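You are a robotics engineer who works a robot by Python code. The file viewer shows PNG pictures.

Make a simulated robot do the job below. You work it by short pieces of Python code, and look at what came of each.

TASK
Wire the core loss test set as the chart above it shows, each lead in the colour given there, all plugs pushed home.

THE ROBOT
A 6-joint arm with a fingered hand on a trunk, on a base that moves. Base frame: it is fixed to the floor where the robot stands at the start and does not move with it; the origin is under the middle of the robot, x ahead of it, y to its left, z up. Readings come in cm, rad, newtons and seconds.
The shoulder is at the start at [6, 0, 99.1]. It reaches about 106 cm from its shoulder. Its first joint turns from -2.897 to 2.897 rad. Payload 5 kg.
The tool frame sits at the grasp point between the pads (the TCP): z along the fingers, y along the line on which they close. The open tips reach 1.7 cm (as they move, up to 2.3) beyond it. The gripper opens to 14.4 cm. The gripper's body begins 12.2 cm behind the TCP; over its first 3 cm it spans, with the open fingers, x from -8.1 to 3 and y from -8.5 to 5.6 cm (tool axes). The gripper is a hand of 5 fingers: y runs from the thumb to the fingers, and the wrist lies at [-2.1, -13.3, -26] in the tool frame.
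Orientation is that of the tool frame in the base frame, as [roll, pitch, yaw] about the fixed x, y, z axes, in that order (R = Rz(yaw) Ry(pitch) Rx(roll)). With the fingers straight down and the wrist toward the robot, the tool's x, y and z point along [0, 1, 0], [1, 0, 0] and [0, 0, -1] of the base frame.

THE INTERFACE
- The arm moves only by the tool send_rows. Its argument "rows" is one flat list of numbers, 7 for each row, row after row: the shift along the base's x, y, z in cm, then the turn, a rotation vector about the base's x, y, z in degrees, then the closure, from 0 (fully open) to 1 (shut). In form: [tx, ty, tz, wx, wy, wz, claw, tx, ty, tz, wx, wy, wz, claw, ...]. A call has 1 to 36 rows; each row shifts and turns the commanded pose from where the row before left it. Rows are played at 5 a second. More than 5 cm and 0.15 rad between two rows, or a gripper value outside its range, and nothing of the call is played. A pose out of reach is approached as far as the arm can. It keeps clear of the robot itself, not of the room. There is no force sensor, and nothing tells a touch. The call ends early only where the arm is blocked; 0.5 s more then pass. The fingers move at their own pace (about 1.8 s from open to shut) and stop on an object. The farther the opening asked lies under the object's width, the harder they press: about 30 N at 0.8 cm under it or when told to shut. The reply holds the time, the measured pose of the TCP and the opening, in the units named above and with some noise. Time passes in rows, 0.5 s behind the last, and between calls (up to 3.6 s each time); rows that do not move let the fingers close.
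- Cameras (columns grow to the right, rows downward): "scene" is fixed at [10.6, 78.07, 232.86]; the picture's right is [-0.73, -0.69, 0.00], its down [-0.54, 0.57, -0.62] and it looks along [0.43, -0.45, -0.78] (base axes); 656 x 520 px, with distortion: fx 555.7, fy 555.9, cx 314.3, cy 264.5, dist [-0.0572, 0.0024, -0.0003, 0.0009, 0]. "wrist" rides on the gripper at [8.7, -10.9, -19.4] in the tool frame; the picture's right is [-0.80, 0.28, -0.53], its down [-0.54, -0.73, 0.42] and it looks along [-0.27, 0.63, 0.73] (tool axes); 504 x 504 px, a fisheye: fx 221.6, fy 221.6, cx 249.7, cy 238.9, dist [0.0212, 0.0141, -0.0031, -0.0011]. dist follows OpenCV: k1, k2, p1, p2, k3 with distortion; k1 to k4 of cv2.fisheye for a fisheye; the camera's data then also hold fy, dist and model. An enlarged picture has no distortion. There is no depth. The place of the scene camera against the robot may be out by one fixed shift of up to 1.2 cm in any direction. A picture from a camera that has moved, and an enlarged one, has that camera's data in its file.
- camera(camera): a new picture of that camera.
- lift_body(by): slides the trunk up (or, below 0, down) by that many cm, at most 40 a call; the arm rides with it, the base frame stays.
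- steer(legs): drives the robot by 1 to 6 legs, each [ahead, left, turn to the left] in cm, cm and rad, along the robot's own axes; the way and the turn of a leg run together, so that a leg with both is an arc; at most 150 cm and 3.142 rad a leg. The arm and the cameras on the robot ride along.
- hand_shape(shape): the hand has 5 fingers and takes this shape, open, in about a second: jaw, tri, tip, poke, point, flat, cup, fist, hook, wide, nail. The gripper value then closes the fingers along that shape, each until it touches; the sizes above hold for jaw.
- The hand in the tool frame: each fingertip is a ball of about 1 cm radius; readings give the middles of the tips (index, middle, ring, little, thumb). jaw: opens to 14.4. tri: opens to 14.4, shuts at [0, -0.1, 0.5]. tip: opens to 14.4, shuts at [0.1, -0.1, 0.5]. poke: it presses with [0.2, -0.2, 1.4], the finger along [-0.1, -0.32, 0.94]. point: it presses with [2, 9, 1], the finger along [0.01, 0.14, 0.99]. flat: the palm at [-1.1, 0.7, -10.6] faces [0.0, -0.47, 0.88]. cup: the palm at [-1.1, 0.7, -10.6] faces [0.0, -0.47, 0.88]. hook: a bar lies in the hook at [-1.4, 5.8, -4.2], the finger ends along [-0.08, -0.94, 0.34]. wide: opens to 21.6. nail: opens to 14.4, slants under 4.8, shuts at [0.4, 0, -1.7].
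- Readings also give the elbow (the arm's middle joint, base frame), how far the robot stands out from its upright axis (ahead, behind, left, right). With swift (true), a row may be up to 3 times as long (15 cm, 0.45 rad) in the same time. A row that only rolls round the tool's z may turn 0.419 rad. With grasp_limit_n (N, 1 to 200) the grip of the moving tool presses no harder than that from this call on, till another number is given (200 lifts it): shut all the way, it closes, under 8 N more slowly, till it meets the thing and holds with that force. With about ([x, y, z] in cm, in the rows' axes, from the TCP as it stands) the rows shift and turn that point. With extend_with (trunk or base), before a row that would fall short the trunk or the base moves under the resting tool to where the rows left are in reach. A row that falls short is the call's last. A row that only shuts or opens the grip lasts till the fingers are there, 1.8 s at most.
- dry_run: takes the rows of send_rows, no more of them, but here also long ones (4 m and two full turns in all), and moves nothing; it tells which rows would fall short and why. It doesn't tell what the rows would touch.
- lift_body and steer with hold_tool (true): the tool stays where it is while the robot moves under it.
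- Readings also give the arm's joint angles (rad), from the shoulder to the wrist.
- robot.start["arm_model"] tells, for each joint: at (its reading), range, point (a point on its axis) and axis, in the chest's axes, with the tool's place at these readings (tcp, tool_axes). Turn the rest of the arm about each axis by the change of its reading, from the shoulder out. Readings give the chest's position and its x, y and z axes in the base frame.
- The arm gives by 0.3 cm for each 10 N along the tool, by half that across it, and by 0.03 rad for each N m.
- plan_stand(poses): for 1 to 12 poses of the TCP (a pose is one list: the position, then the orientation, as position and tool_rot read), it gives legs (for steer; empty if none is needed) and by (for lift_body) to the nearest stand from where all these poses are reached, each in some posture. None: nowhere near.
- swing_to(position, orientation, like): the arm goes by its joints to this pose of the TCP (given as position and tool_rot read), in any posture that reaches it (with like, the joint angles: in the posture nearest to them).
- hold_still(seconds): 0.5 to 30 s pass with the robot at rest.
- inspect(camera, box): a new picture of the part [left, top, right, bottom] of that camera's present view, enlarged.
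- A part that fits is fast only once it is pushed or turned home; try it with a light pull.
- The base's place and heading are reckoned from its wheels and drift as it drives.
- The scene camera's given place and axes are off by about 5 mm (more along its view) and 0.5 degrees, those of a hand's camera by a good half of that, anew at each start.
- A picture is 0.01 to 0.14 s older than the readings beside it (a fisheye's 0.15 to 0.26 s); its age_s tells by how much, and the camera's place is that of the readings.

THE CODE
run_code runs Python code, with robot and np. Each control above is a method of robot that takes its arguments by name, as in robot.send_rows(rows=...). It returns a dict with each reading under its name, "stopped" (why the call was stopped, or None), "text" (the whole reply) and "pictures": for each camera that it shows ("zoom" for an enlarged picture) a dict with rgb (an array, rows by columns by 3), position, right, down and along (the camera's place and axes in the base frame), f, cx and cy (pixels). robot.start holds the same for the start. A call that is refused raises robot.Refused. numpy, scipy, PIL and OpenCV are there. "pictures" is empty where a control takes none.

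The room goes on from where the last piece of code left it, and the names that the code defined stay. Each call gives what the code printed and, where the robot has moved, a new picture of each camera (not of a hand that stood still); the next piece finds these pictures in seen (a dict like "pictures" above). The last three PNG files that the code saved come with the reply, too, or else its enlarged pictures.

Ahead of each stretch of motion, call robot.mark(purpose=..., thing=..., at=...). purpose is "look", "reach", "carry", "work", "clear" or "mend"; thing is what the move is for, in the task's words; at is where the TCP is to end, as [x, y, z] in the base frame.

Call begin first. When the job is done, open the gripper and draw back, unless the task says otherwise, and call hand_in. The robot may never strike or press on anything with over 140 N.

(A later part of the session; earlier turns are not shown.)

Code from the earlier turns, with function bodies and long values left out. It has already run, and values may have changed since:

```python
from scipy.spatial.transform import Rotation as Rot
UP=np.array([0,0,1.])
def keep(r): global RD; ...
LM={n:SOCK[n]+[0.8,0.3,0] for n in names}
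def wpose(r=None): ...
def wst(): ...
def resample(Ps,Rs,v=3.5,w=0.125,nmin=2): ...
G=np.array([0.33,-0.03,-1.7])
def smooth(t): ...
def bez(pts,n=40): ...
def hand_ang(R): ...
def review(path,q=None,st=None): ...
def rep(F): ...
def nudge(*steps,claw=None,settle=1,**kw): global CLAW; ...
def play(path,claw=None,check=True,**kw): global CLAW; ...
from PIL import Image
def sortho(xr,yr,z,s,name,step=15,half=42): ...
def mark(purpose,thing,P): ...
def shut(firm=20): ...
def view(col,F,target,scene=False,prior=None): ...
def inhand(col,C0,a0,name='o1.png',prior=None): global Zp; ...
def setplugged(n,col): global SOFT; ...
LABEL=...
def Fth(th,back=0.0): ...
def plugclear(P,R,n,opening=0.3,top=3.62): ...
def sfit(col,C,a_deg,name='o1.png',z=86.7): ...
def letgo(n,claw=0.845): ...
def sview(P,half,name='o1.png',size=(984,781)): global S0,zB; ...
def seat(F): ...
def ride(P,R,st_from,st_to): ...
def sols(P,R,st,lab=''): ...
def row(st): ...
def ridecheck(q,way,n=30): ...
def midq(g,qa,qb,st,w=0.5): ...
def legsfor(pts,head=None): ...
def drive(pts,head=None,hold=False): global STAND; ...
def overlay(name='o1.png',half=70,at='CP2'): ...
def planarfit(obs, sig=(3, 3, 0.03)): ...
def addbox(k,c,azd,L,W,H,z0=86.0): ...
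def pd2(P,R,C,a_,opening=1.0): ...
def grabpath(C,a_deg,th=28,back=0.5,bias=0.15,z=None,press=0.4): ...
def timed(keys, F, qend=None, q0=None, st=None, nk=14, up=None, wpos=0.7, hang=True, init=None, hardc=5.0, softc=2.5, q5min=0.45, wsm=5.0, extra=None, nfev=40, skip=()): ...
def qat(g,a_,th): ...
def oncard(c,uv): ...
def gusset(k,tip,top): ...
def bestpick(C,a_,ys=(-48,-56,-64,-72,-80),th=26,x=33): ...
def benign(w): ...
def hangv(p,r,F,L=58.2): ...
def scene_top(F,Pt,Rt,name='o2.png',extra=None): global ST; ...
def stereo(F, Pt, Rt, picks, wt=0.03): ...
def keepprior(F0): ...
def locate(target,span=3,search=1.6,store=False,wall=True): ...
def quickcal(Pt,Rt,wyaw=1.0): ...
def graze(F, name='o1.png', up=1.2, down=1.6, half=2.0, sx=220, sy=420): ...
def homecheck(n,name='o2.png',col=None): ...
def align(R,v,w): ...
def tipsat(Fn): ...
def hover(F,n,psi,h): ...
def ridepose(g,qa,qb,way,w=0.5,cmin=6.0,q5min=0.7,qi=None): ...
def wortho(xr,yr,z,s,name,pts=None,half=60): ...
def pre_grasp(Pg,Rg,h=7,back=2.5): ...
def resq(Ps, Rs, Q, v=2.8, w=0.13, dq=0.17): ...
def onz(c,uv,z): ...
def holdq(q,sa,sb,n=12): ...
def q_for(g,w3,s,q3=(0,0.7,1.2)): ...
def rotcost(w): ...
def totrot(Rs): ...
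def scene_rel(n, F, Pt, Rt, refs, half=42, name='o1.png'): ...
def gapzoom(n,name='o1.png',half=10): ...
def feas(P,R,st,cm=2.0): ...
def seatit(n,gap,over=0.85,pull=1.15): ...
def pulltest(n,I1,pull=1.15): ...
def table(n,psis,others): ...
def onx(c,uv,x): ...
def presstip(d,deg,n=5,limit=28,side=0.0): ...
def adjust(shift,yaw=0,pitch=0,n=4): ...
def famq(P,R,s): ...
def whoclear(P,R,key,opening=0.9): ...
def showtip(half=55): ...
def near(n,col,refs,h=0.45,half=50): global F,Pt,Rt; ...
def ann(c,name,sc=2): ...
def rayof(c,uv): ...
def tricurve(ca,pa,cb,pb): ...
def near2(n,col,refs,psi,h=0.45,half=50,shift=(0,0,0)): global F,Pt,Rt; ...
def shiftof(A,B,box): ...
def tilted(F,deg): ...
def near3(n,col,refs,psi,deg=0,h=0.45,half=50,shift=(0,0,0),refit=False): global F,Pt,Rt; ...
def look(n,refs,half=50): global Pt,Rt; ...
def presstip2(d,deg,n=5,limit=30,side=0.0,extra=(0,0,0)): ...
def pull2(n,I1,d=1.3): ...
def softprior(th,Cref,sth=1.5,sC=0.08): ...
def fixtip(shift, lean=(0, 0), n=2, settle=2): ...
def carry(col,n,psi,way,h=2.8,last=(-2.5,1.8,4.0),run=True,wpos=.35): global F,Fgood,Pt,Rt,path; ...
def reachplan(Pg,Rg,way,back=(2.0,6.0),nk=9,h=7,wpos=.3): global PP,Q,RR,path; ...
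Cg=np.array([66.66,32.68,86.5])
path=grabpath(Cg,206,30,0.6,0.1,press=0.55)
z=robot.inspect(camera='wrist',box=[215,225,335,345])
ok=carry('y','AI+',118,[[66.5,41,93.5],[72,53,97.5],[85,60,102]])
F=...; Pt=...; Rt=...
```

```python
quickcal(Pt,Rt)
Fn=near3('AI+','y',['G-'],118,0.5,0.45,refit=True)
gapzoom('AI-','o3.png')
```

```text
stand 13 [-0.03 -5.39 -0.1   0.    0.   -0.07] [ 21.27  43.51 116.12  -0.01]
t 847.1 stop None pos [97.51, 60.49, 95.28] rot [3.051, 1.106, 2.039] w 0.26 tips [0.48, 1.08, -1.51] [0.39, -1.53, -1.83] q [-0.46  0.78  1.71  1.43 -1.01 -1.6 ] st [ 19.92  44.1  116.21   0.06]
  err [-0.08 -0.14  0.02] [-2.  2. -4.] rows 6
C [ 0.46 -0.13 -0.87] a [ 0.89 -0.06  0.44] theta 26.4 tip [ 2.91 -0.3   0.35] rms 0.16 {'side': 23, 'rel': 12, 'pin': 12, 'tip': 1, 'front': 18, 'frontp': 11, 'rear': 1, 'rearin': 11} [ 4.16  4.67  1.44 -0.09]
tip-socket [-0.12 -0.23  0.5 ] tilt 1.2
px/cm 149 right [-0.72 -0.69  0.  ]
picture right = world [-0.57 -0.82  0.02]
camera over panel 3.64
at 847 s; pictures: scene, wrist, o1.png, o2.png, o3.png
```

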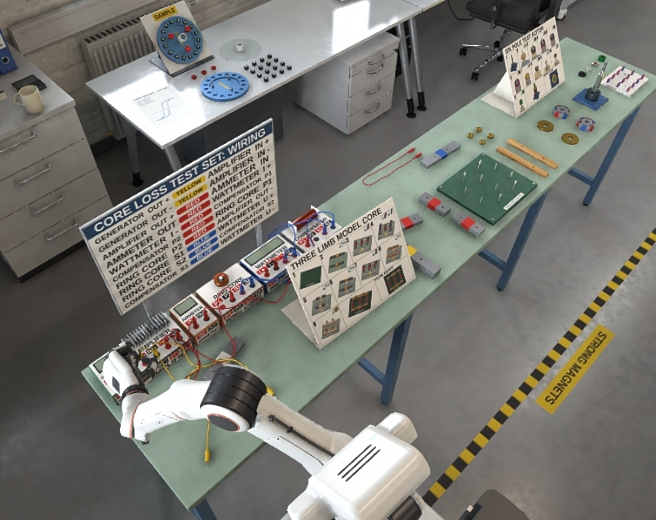

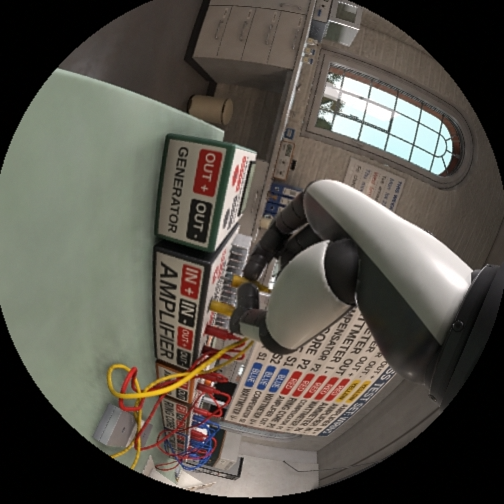

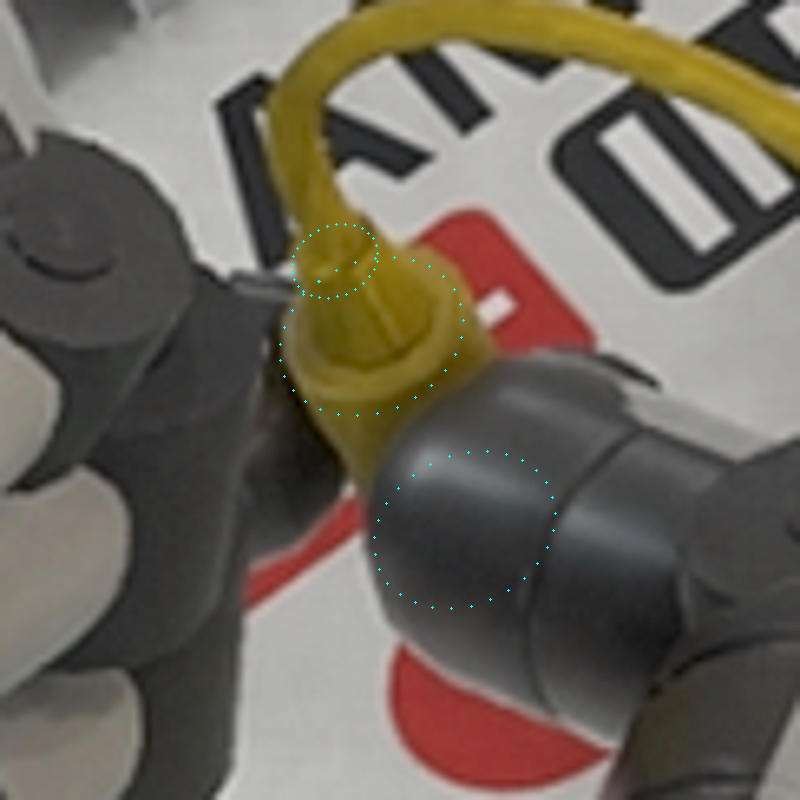

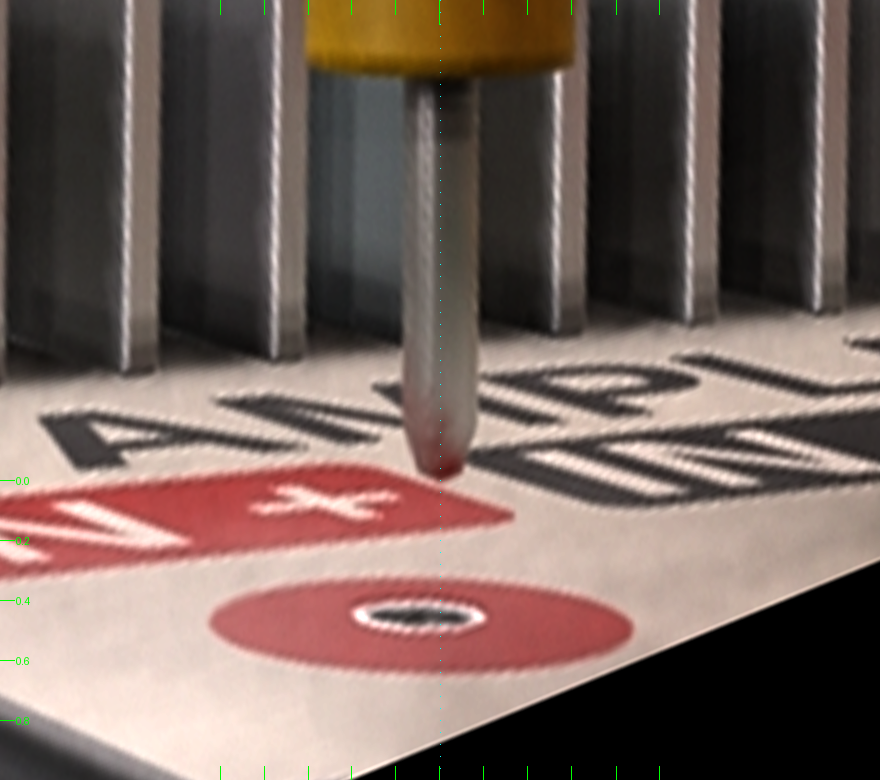

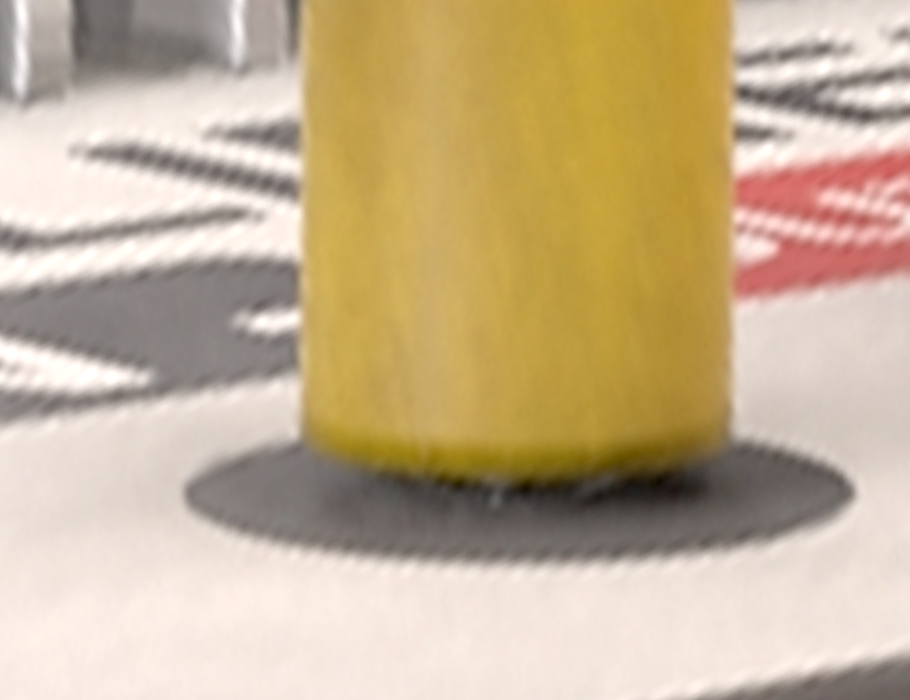

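```python
mark('work','yellow plug into '+LABEL['AI+'],wpose()[0]-UP*1.9)
nudge([0.01,0.1,-.17],[0,0,-.24],[0,0,-.28],[0,0,-.28],[0,0,-.28],claw=1.0,settle=2)
graze(F,'o1.png',up=2.2,down=0.3,sy=300);homecheck('AI+','o2.png')
```

```text
t 849.0 stop None pos [97.67, 60.7, 93.96] rot [3.048, 1.106, 2.037] w 0.27 tips [0.45, 1.05, -1.48] [0.25, -1.51, -1.77] q [-0.46  0.81  1.7   1.42 -1.02 -1.58] st [ 19.89  44.09 116.21   0.06]
picture right = world [-0.57 -0.82  0.02]
at 849 s; pictures: scene, wrist, o1.png, o2.png
```

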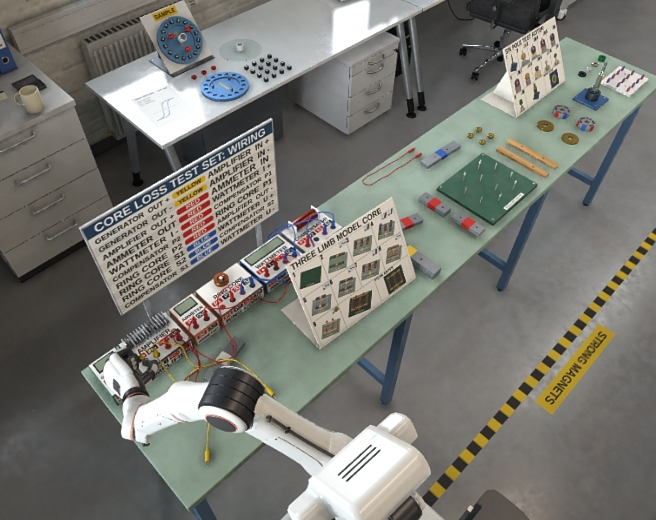

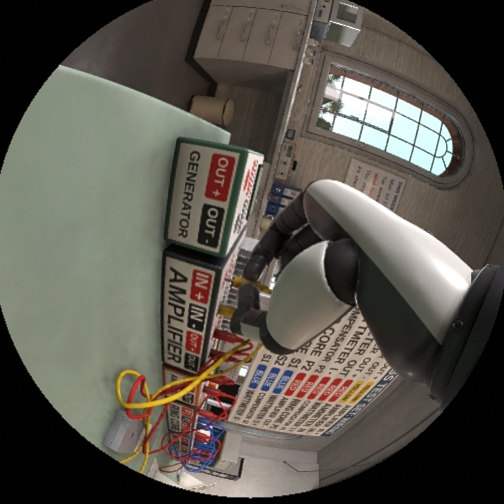

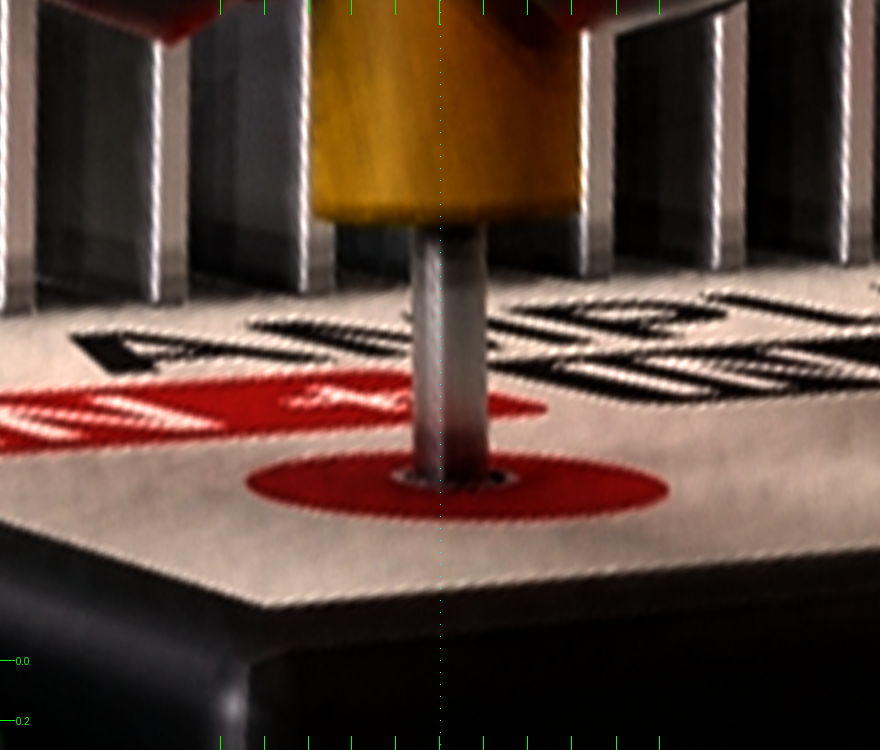

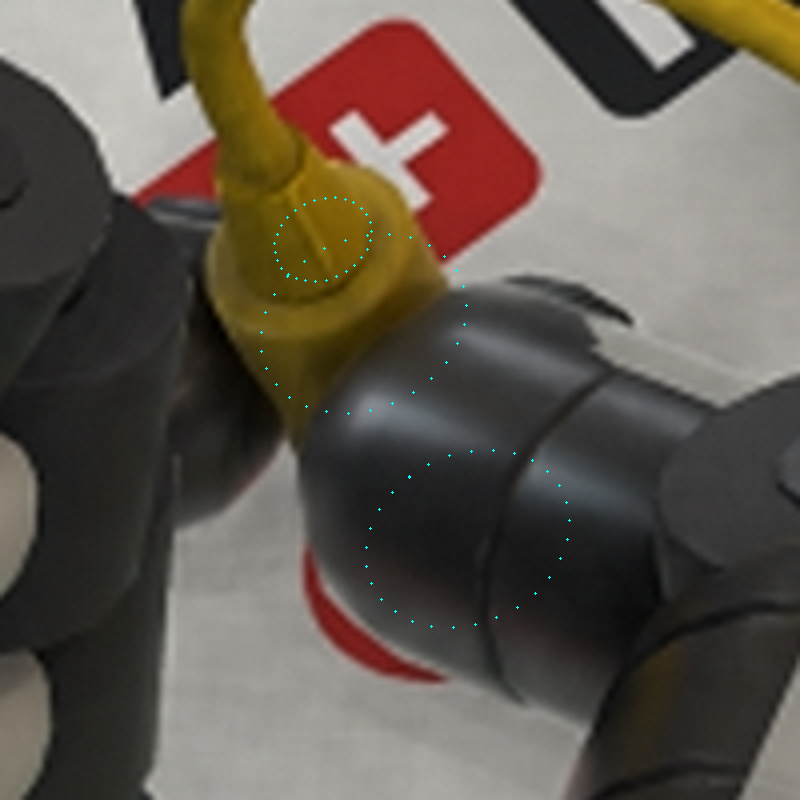

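```python
presstip2(0.88+1.0,0.01,side=-0.1,extra=(-0.08,-0.07,0))
I1=homecheck('AI+','o2.png');gapzoom('AI+','o1.png');gapzoom('AI-','o3.png')
```

```text
t 850.9 stop None pos [97.59, 60.54, 93.02] rot [3.034, 1.108, 2.025] w 0.13 tips [0.51, 1.09, -1.5] [-0.08, -1.37, -1.77] q [-0.47  0.83  1.7   1.4  -1.03 -1.54] st [ 19.73  44.29 116.12   0.06]
camera over panel 1.25
camera over panel 1.24
at 851 s; pictures: scene, wrist, o2.png, o1.png, o3.png
```

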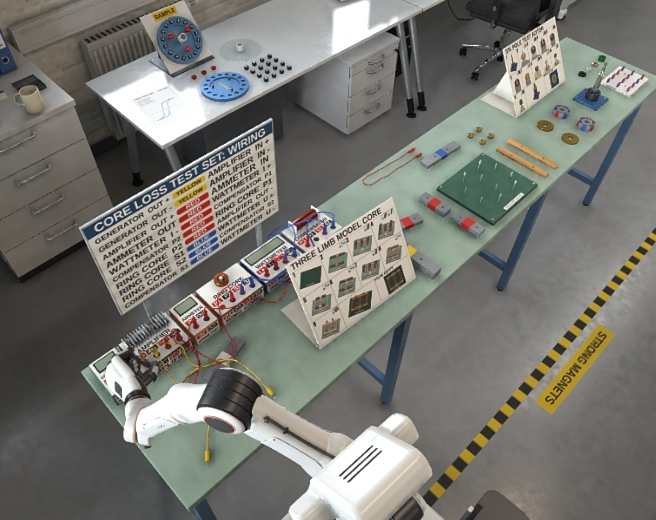

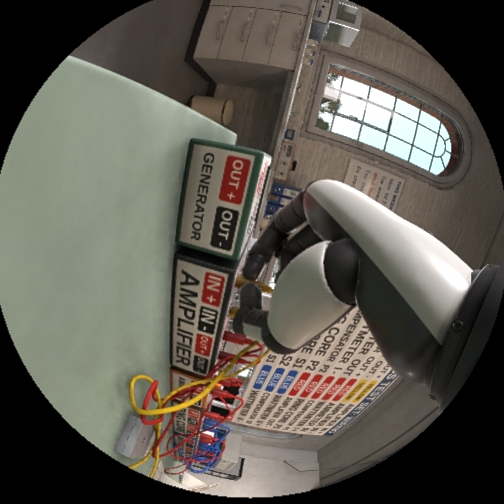

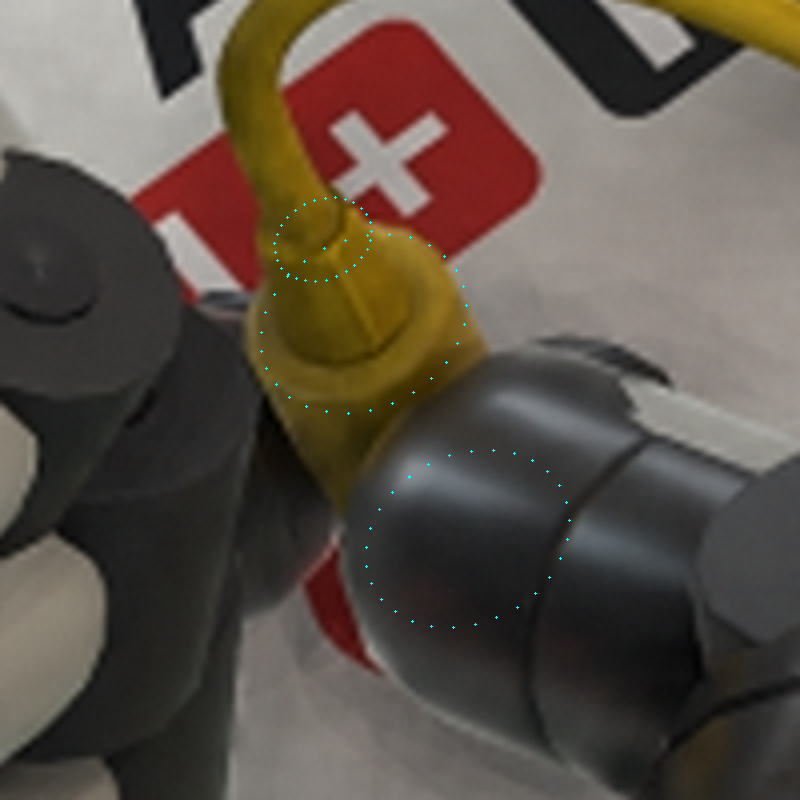

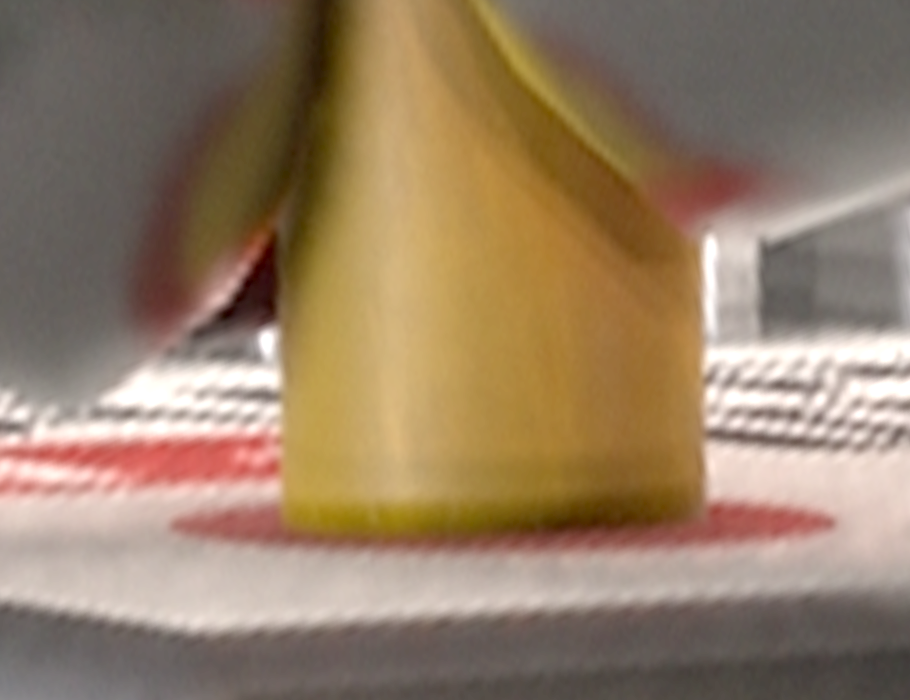

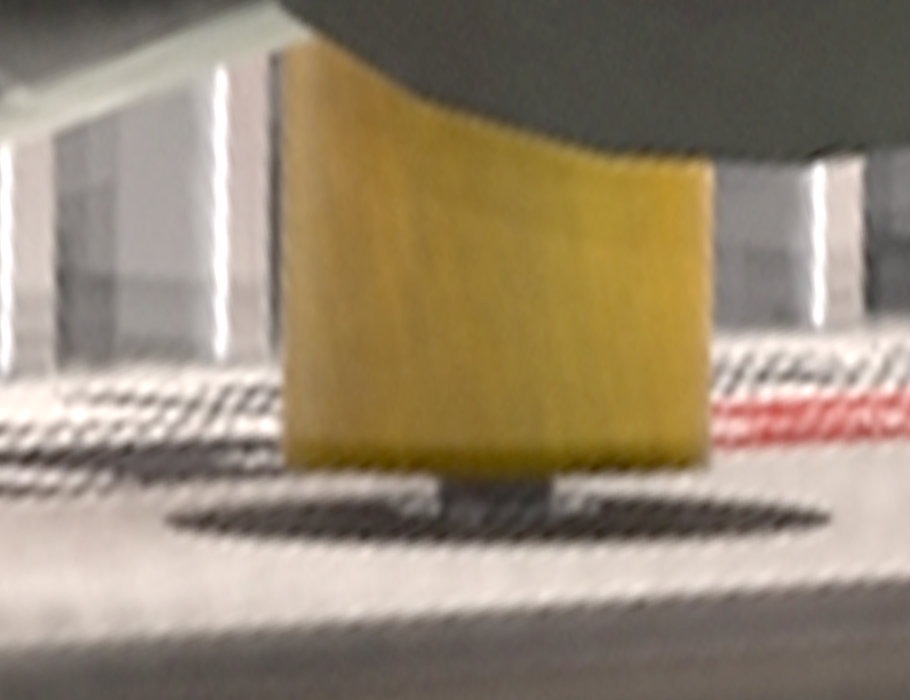

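```python
z=RD['position'][2];nudge([0,0,.75],[0,0,.58],claw=1.0,settle=2);print('rose %.2f'%(RD['position'][2]-z));gapzoom('AI+','o1.png')
Image.fromarray(np.hstack([np.array(I1),np.array(homecheck('AI+',None))])).resize((1200,600)).save('o2.png')
sview(LM['AI-']+[0,0,3],35,'o3.png')
```

```text
t 851.7 stop None pos [97.51, 60.56, 93.15] rot [3.049, 1.102, 2.038] w 0.1 tips [0.51, 1.09, -1.5] [0.07, -1.46, -1.78] q [-0.47  0.82  1.7   1.41 -1.03 -1.56] st [ 20.03  44.23 116.02   0.06]
rose 0.13
camera over panel 1.58
at 852 s; pictures: scene, wrist, o1.png, o2.png, o3.png
```

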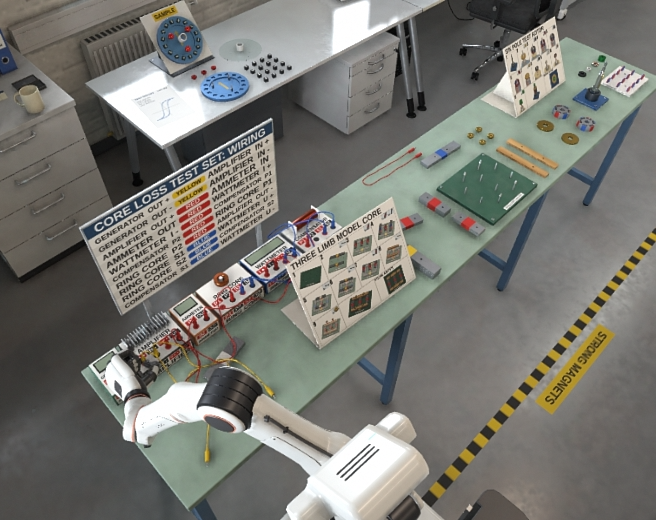

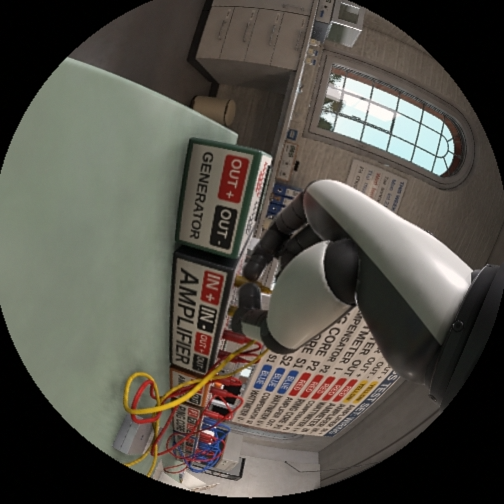

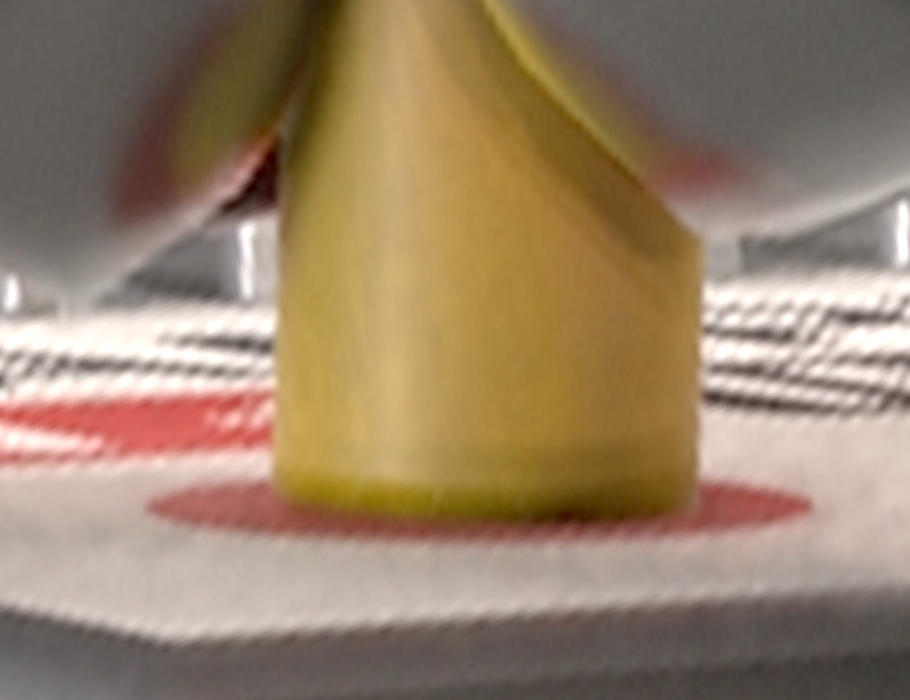

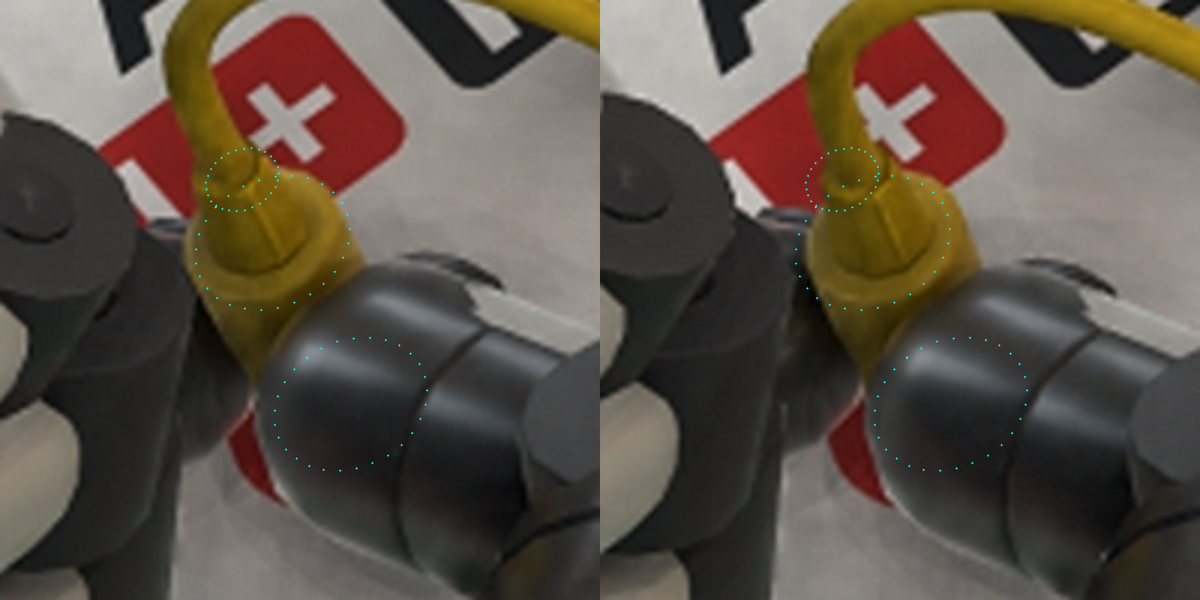

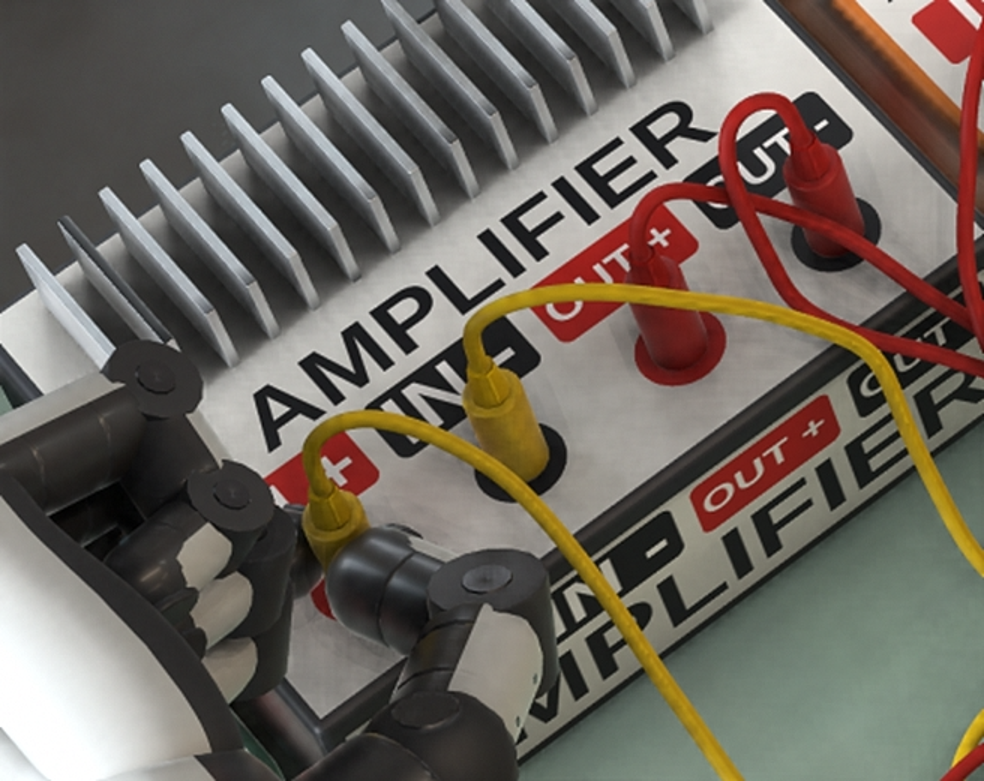

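```python
setplugged('AI+','y');st=wst()
for th in (28,36):
    for psi in (108,114,120,126):
        Fx=Fth(th,0.6);P,R=hover(Fx,'AI-',psi,-1.34)
        print(th,psi,{n:np.round(plugclear(P,R,n,1.1),2) for n in ('AI+','AO+')},'self top',np.round(plugclear(P,R,'AI-',1.1),2),'sink',whoclear(P,R,'sink',1.1)[0],famq(P,R,st))
print(hand_ang(wpose()[1]))
```

```text
28 108 {'AI+': array([ 0.64, 13.  ]), 'AO+': array([3.11, 6.  ])} self top [0.96 6.  ] sink (3, 1.21) [([1.66, -1.06, -1.72], 0.95, 8.5)]
28 114 {'AI+': array([ 0.76, 13.  ]), 'AO+': array([2.87, 6.  ])} self top [0.96 6.  ] sink (3, 1.88) [([1.48, -0.98, -1.66], 0.86, 9.0)]
28 120 {'AI+': array([0.46, 1.  ]), 'AO+': array([2.62, 6.  ])} self top [0.96 6.  ] sink (2, 2.41) [([1.29, -0.92, -1.58], 0.78, 9.4)]
28 126 {'AI+': array([0.04, 1.  ]), 'AO+': array([2.37, 6.  ])} self top [0.96 6.  ] sink (1, 2.84) [([1.08, -0.87, -1.49], 0.71, 9.6)]
36 108 {'AI+': array([ 1.04, 13.  ]), 'AO+': array([3.08, 6.  ])} self top [0.95 6.  ] sink (3, 1.33) [([1.67, -0.9, -1.77], 0.92, 8.2)]
36 114 {'AI+': array([0.94, 1.  ]), 'AO+': array([2.84, 6.  ])} self top [0.95 6.  ] sink (2, 1.92) [([1.49, -0.82, -1.71], 0.85, 8.5)]
36 120 {'AI+': array([0.53, 1.  ]), 'AO+': array([2.6, 6. ])} self top [0.95 6.  ] sink (2, 2.41) [([1.29, -0.74, -1.63], 0.78, 8.9)]
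36 126 {'AI+': array([0.11, 1.  ]), 'AO+': array([2.34, 6.  ])} self top [0.95 6.  ] sink (1, 2.8) [([1.06, -0.67, -1.53], 0.72, 9.3)]
(np.float64(117.79801477908605), np.float64(-63.2524032610204))
at 852 s; pictures: none, as the robot has not moved
```

```python
Fx=Fth(36,0.6);Fx['C']=Fx['C']+[0,-.08,0];Fx['tip']=Fx['C']+2.746*Fx['a']
Pe,Re=hover(Fx,'AI-',112,-1.24)
nudge([0,0,-.25],claw=1.0,settle=0);letgo('AI+')
P,R=wpose();Ps=bez([P,P+[-.3,.8,6.5],P+[-.5,.5,9],Pe+[-.3,0.6,9],Pe+[0,0,5],Pe],40)
s=np.linspace(0,1,40);Rs=[Rot.from_rotvec(smooth(np.clip((t-.15)/.6,0,1))*Rot.from_matrix(Re@R.T).as_rotvec()).as_matrix()@R for t in s]
path=resample(Ps,Rs,v=1.9,w=0.08);print(len(path));ok=review(path)
print([(np.round(p+r@G,1).tolist(),round(float(min(plugclear(p,r,n,1.1)[0] for n in ('AI+','AI-'))),1)) for p,r in path])
if ok:
    mark('mend','yellow plug in '+LABEL['AI-'],Pe);play(path+[path[-1]],0.845)
    homecheck('AI-','o2.png');gapzoom('AI-','o1.png');gapzoom('AI+','o3.png')
```

```text
t 852.0 stop None pos [97.53, 60.56, 93.15] rot [3.052, 1.105, 2.039] w 0.1 tips [0.51, 1.09, -1.5] [0.07, -1.46, -1.78] q [-0.47  0.82  1.7   1.41 -1.03 -1.56] st [ 20.    44.22 116.04   0.06]
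t 853.7 stop None pos [97.41, 60.57, 93.3] rot [3.052, 1.105, 2.039] w 2.22 tips [0.35, 2.22, -1.57] [0.3, -2.26, -1.85] q [-0.47  0.82  1.7   1.41 -1.03 -1.56] st [ 19.87  44.21 116.1    0.06]
12
ok True 12 / 12 qend [-0.39  0.75  1.69  1.56 -0.84 -1.74] min|q5| 0.83 maxstep [0.03 0.04 0.02 0.09 0.06 0.09] lim 0.84 {'boxes': 1.1, 'bench': 6.2, 'sink': 2.1, 'pAO+': 2.7, 'pAO-': 6.2, 'pAI-': -0.2, 'pAI+': -0.5}
[([98.8, 56.5, 94.1], 0.8), ([98.8, 56.6, 95.5], 1.0), ([98.7, 56.7, 97.2], 1.7), ([98.6, 56.6, 99.0], 2.9), ([98.6, 56.1, 100.8], 4.3), ([98.6, 55.0, 101.5], 4.9), ([98.7, 53.7, 100.6], 4.1), ([98.8, 53.1, 98.9], 2.9), ([98.9, 52.8, 97.2], 1.7), ([98.9, 52.7, 95.7], 1.1), ([98.9, 52.7, 94.8], 0.9), ([98.9, 52.7, 94.5], 0.9)]
t 856.6 stop None pos [97.67, 56.65, 93.79] rot [-3.14, 0.943, 2.022] w 2.22 tips [0.35, 2.22, -1.57] [0.3, -2.26, -1.85] q [-0.38  0.74  1.69  1.55 -0.84 -1.74] st [ 19.86  44.18 116.1    0.06]
  err [ 0.16 -0.22 -0.06] [-1.  1.  1.] rows 13
camera over panel 6.01
camera over panel 6.01
at 857 s; pictures: scene, wrist, o2.png, o1.png, o3.png
```

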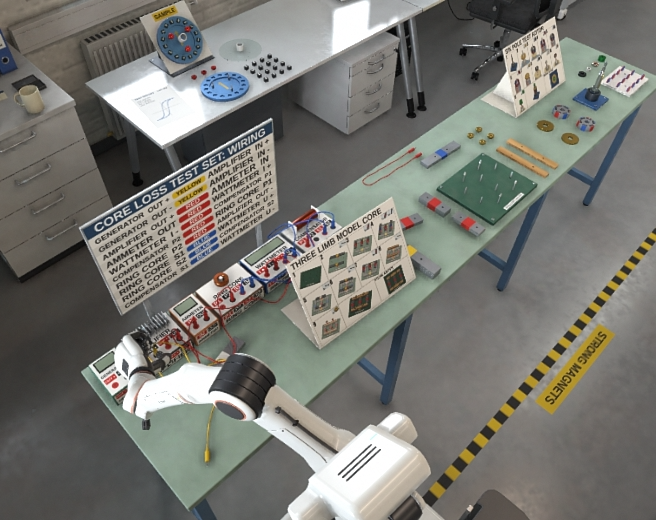

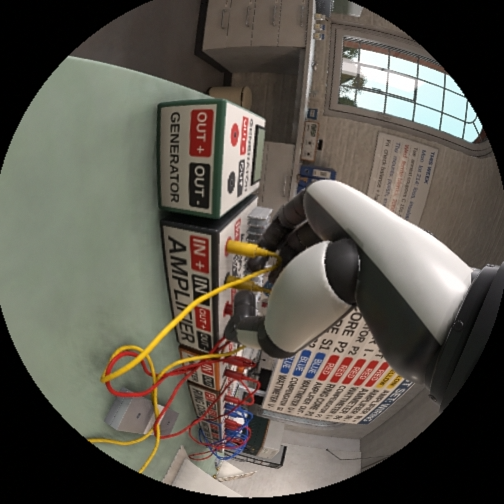

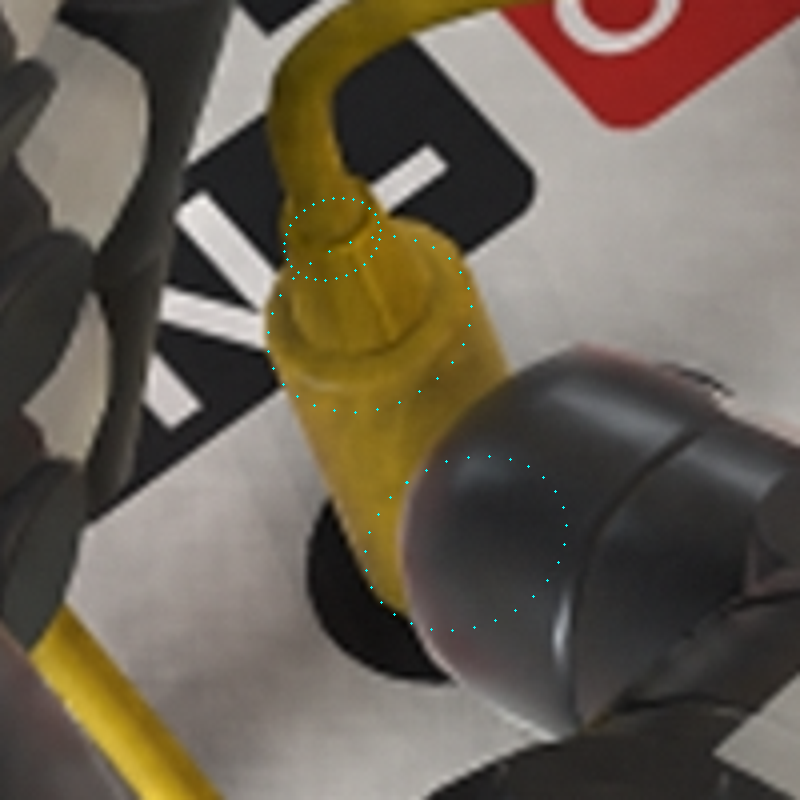

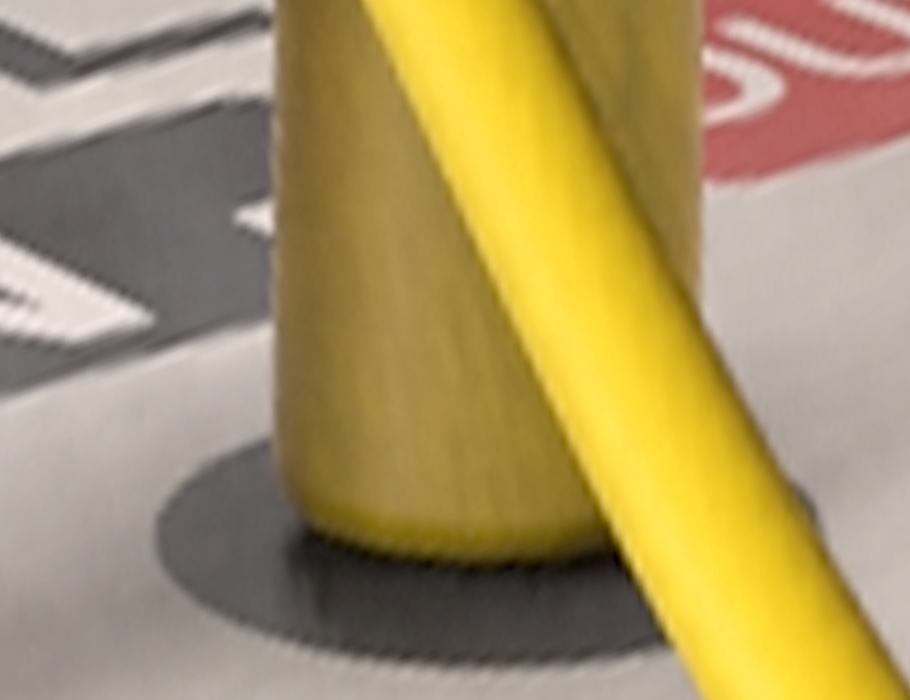

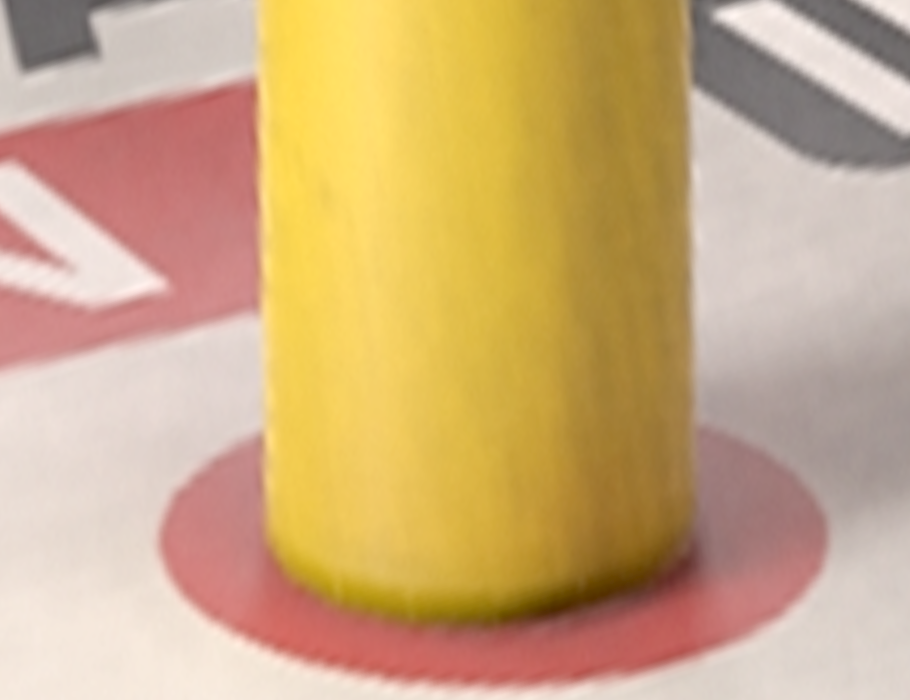

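```python
shut(25)
F=dict(F);F.update(C=Fx['C'],a=Fx['a'],tip=Fx['tip'])
P,R=wpose();v=-UP*1.05-0.1*R[:,1];nudge(v*.25,v*.25,v*.25,v*.25,claw=1.0,settle=2,grasp_limit_n=30)
I1=homecheck('AI-','o2.png');gapzoom('AI-','o1.png')
z=robot.inspect(camera='wrist',box=[205,235,305,335]);Image.fromarray(z['pictures']['zoom']['rgb']).resize((900,900),Image.BICUBIC).point(lambda v:int(255*(v/255)**0.7)).save('o3.png')
```

```text
t 858.1 stop None pos [97.65, 56.68, 93.79] rot [-3.14, 0.943, 2.022] w 0.52 tips [0.49, 1.03, -1.58] [0.25, -1.69, -1.77] q [-0.38  0.74  1.69  1.55 -0.84 -1.74] st [ 19.86  44.19 116.1    0.06]
t 859.2 stop None pos [97.67, 56.69, 93.8] rot [-3.14, 0.943, 2.022] w 0.34 tips [0.52, 1.07, -1.51] [0.33, -1.61, -1.78] q [-0.38  0.75  1.68  1.55 -0.84 -1.74] st [ 19.86  44.19 116.1    0.06]
t 861.0 stop None pos [97.45, 56.74, 93.29] rot [3.132, 0.942, 2.015] w 0.14 tips [0.52, 1.07, -1.51] [0.01, -1.56, -1.8] q [-0.38  0.76  1.69  1.53 -0.84 -1.71] st [ 19.9   44.2  116.13   0.06]
camera over panel 5.46
at 861 s; pictures: scene, wrist, o2.png, o1.png, o3.png
```

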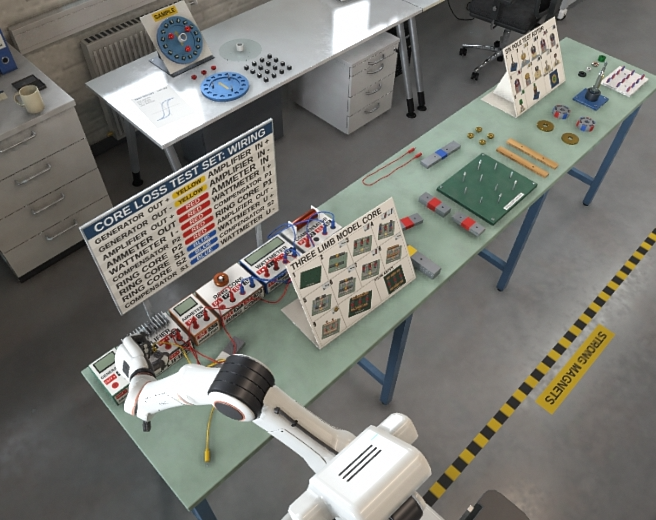

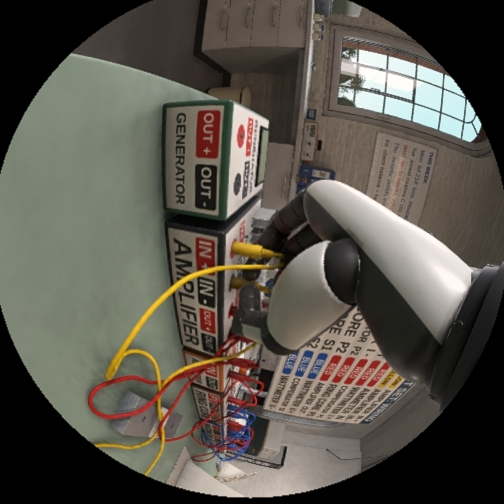

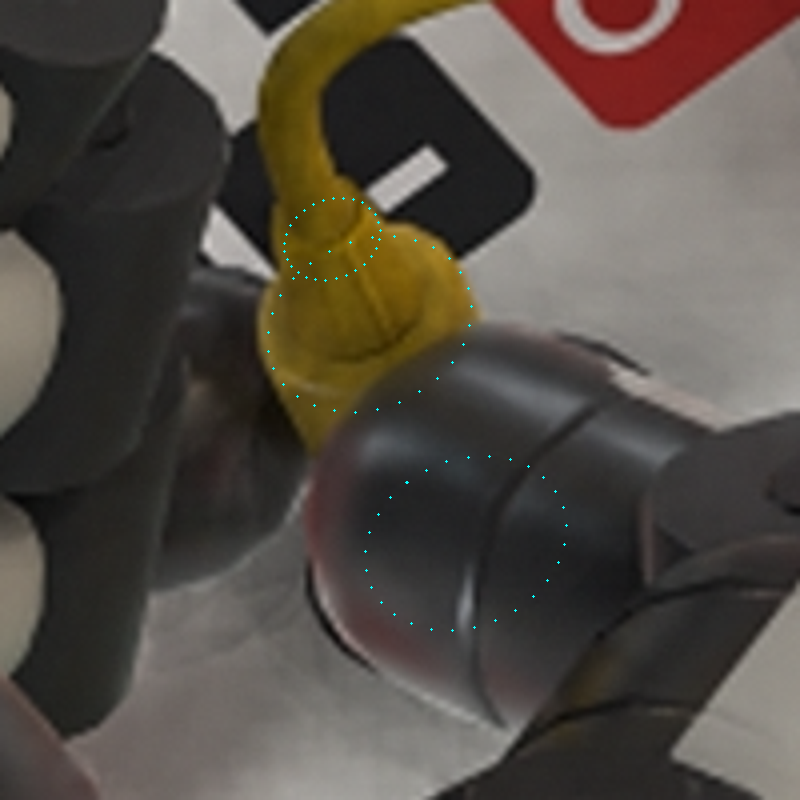

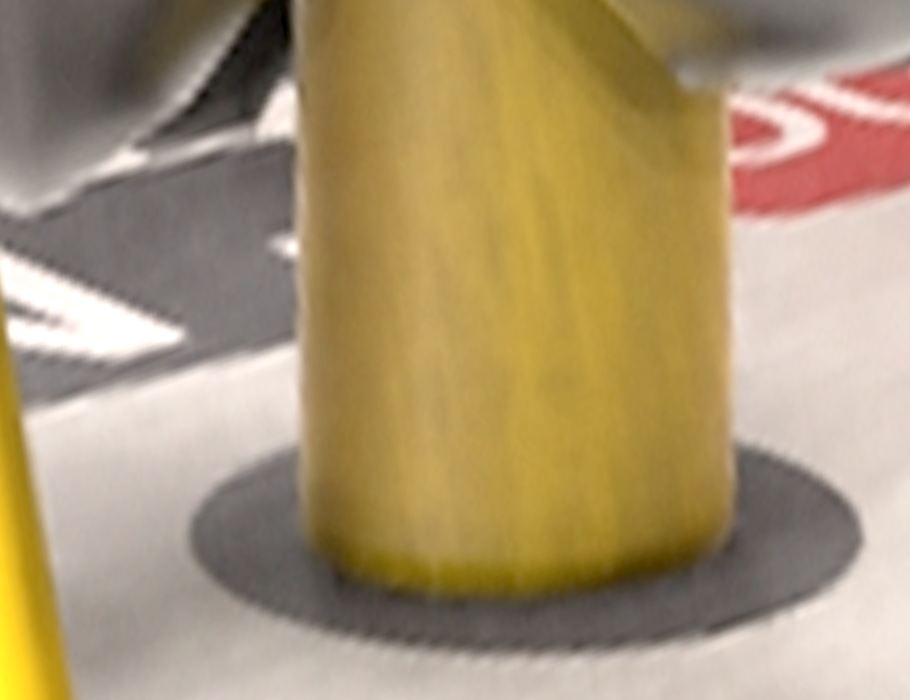

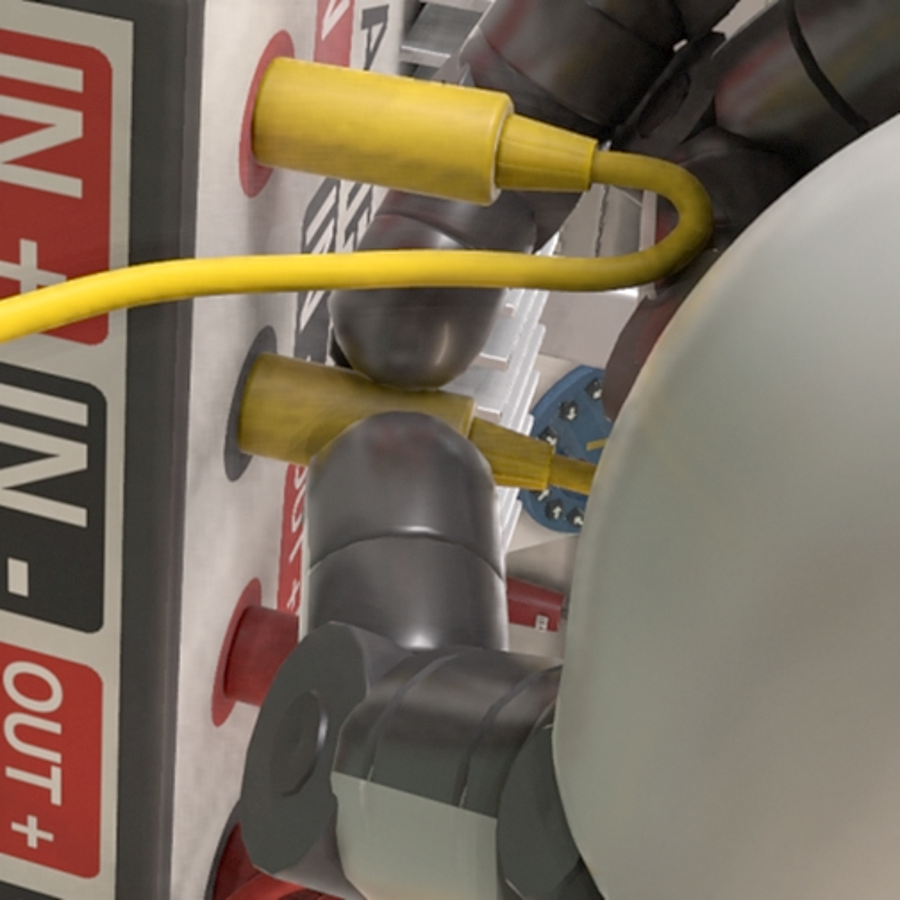

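```python
z=RD['position'][2];nudge([0,0,.55],[0,0,.42],claw=1.0,settle=2);print('rose %.2f'%(RD['position'][2]-z));gapzoom('AI-','o1.png')
Fa=sfit('y',(67.8,59.9),140,'o2.png',z=86.6)
sortho((58,104),(24,74),86.3,18,'o3.png')
```

```text
t 862.4 stop None pos [97.55, 56.63, 93.49] rot [3.141, 0.944, 2.018] w 0.0 tips [0.38, 1.03, -1.49] [0.28, -1.48, -1.67] q [-0.39  0.75  1.69  1.55 -0.84 -1.72] st [ 19.93  44.18 116.13   0.06]
rose 0.20
camera over panel 5.68
y [67.62 60.03 86.6 ] az 139.8 [68] [0.48]
at 863 s; pictures: scene, wrist, o1.png, o2.png, o3.png
```

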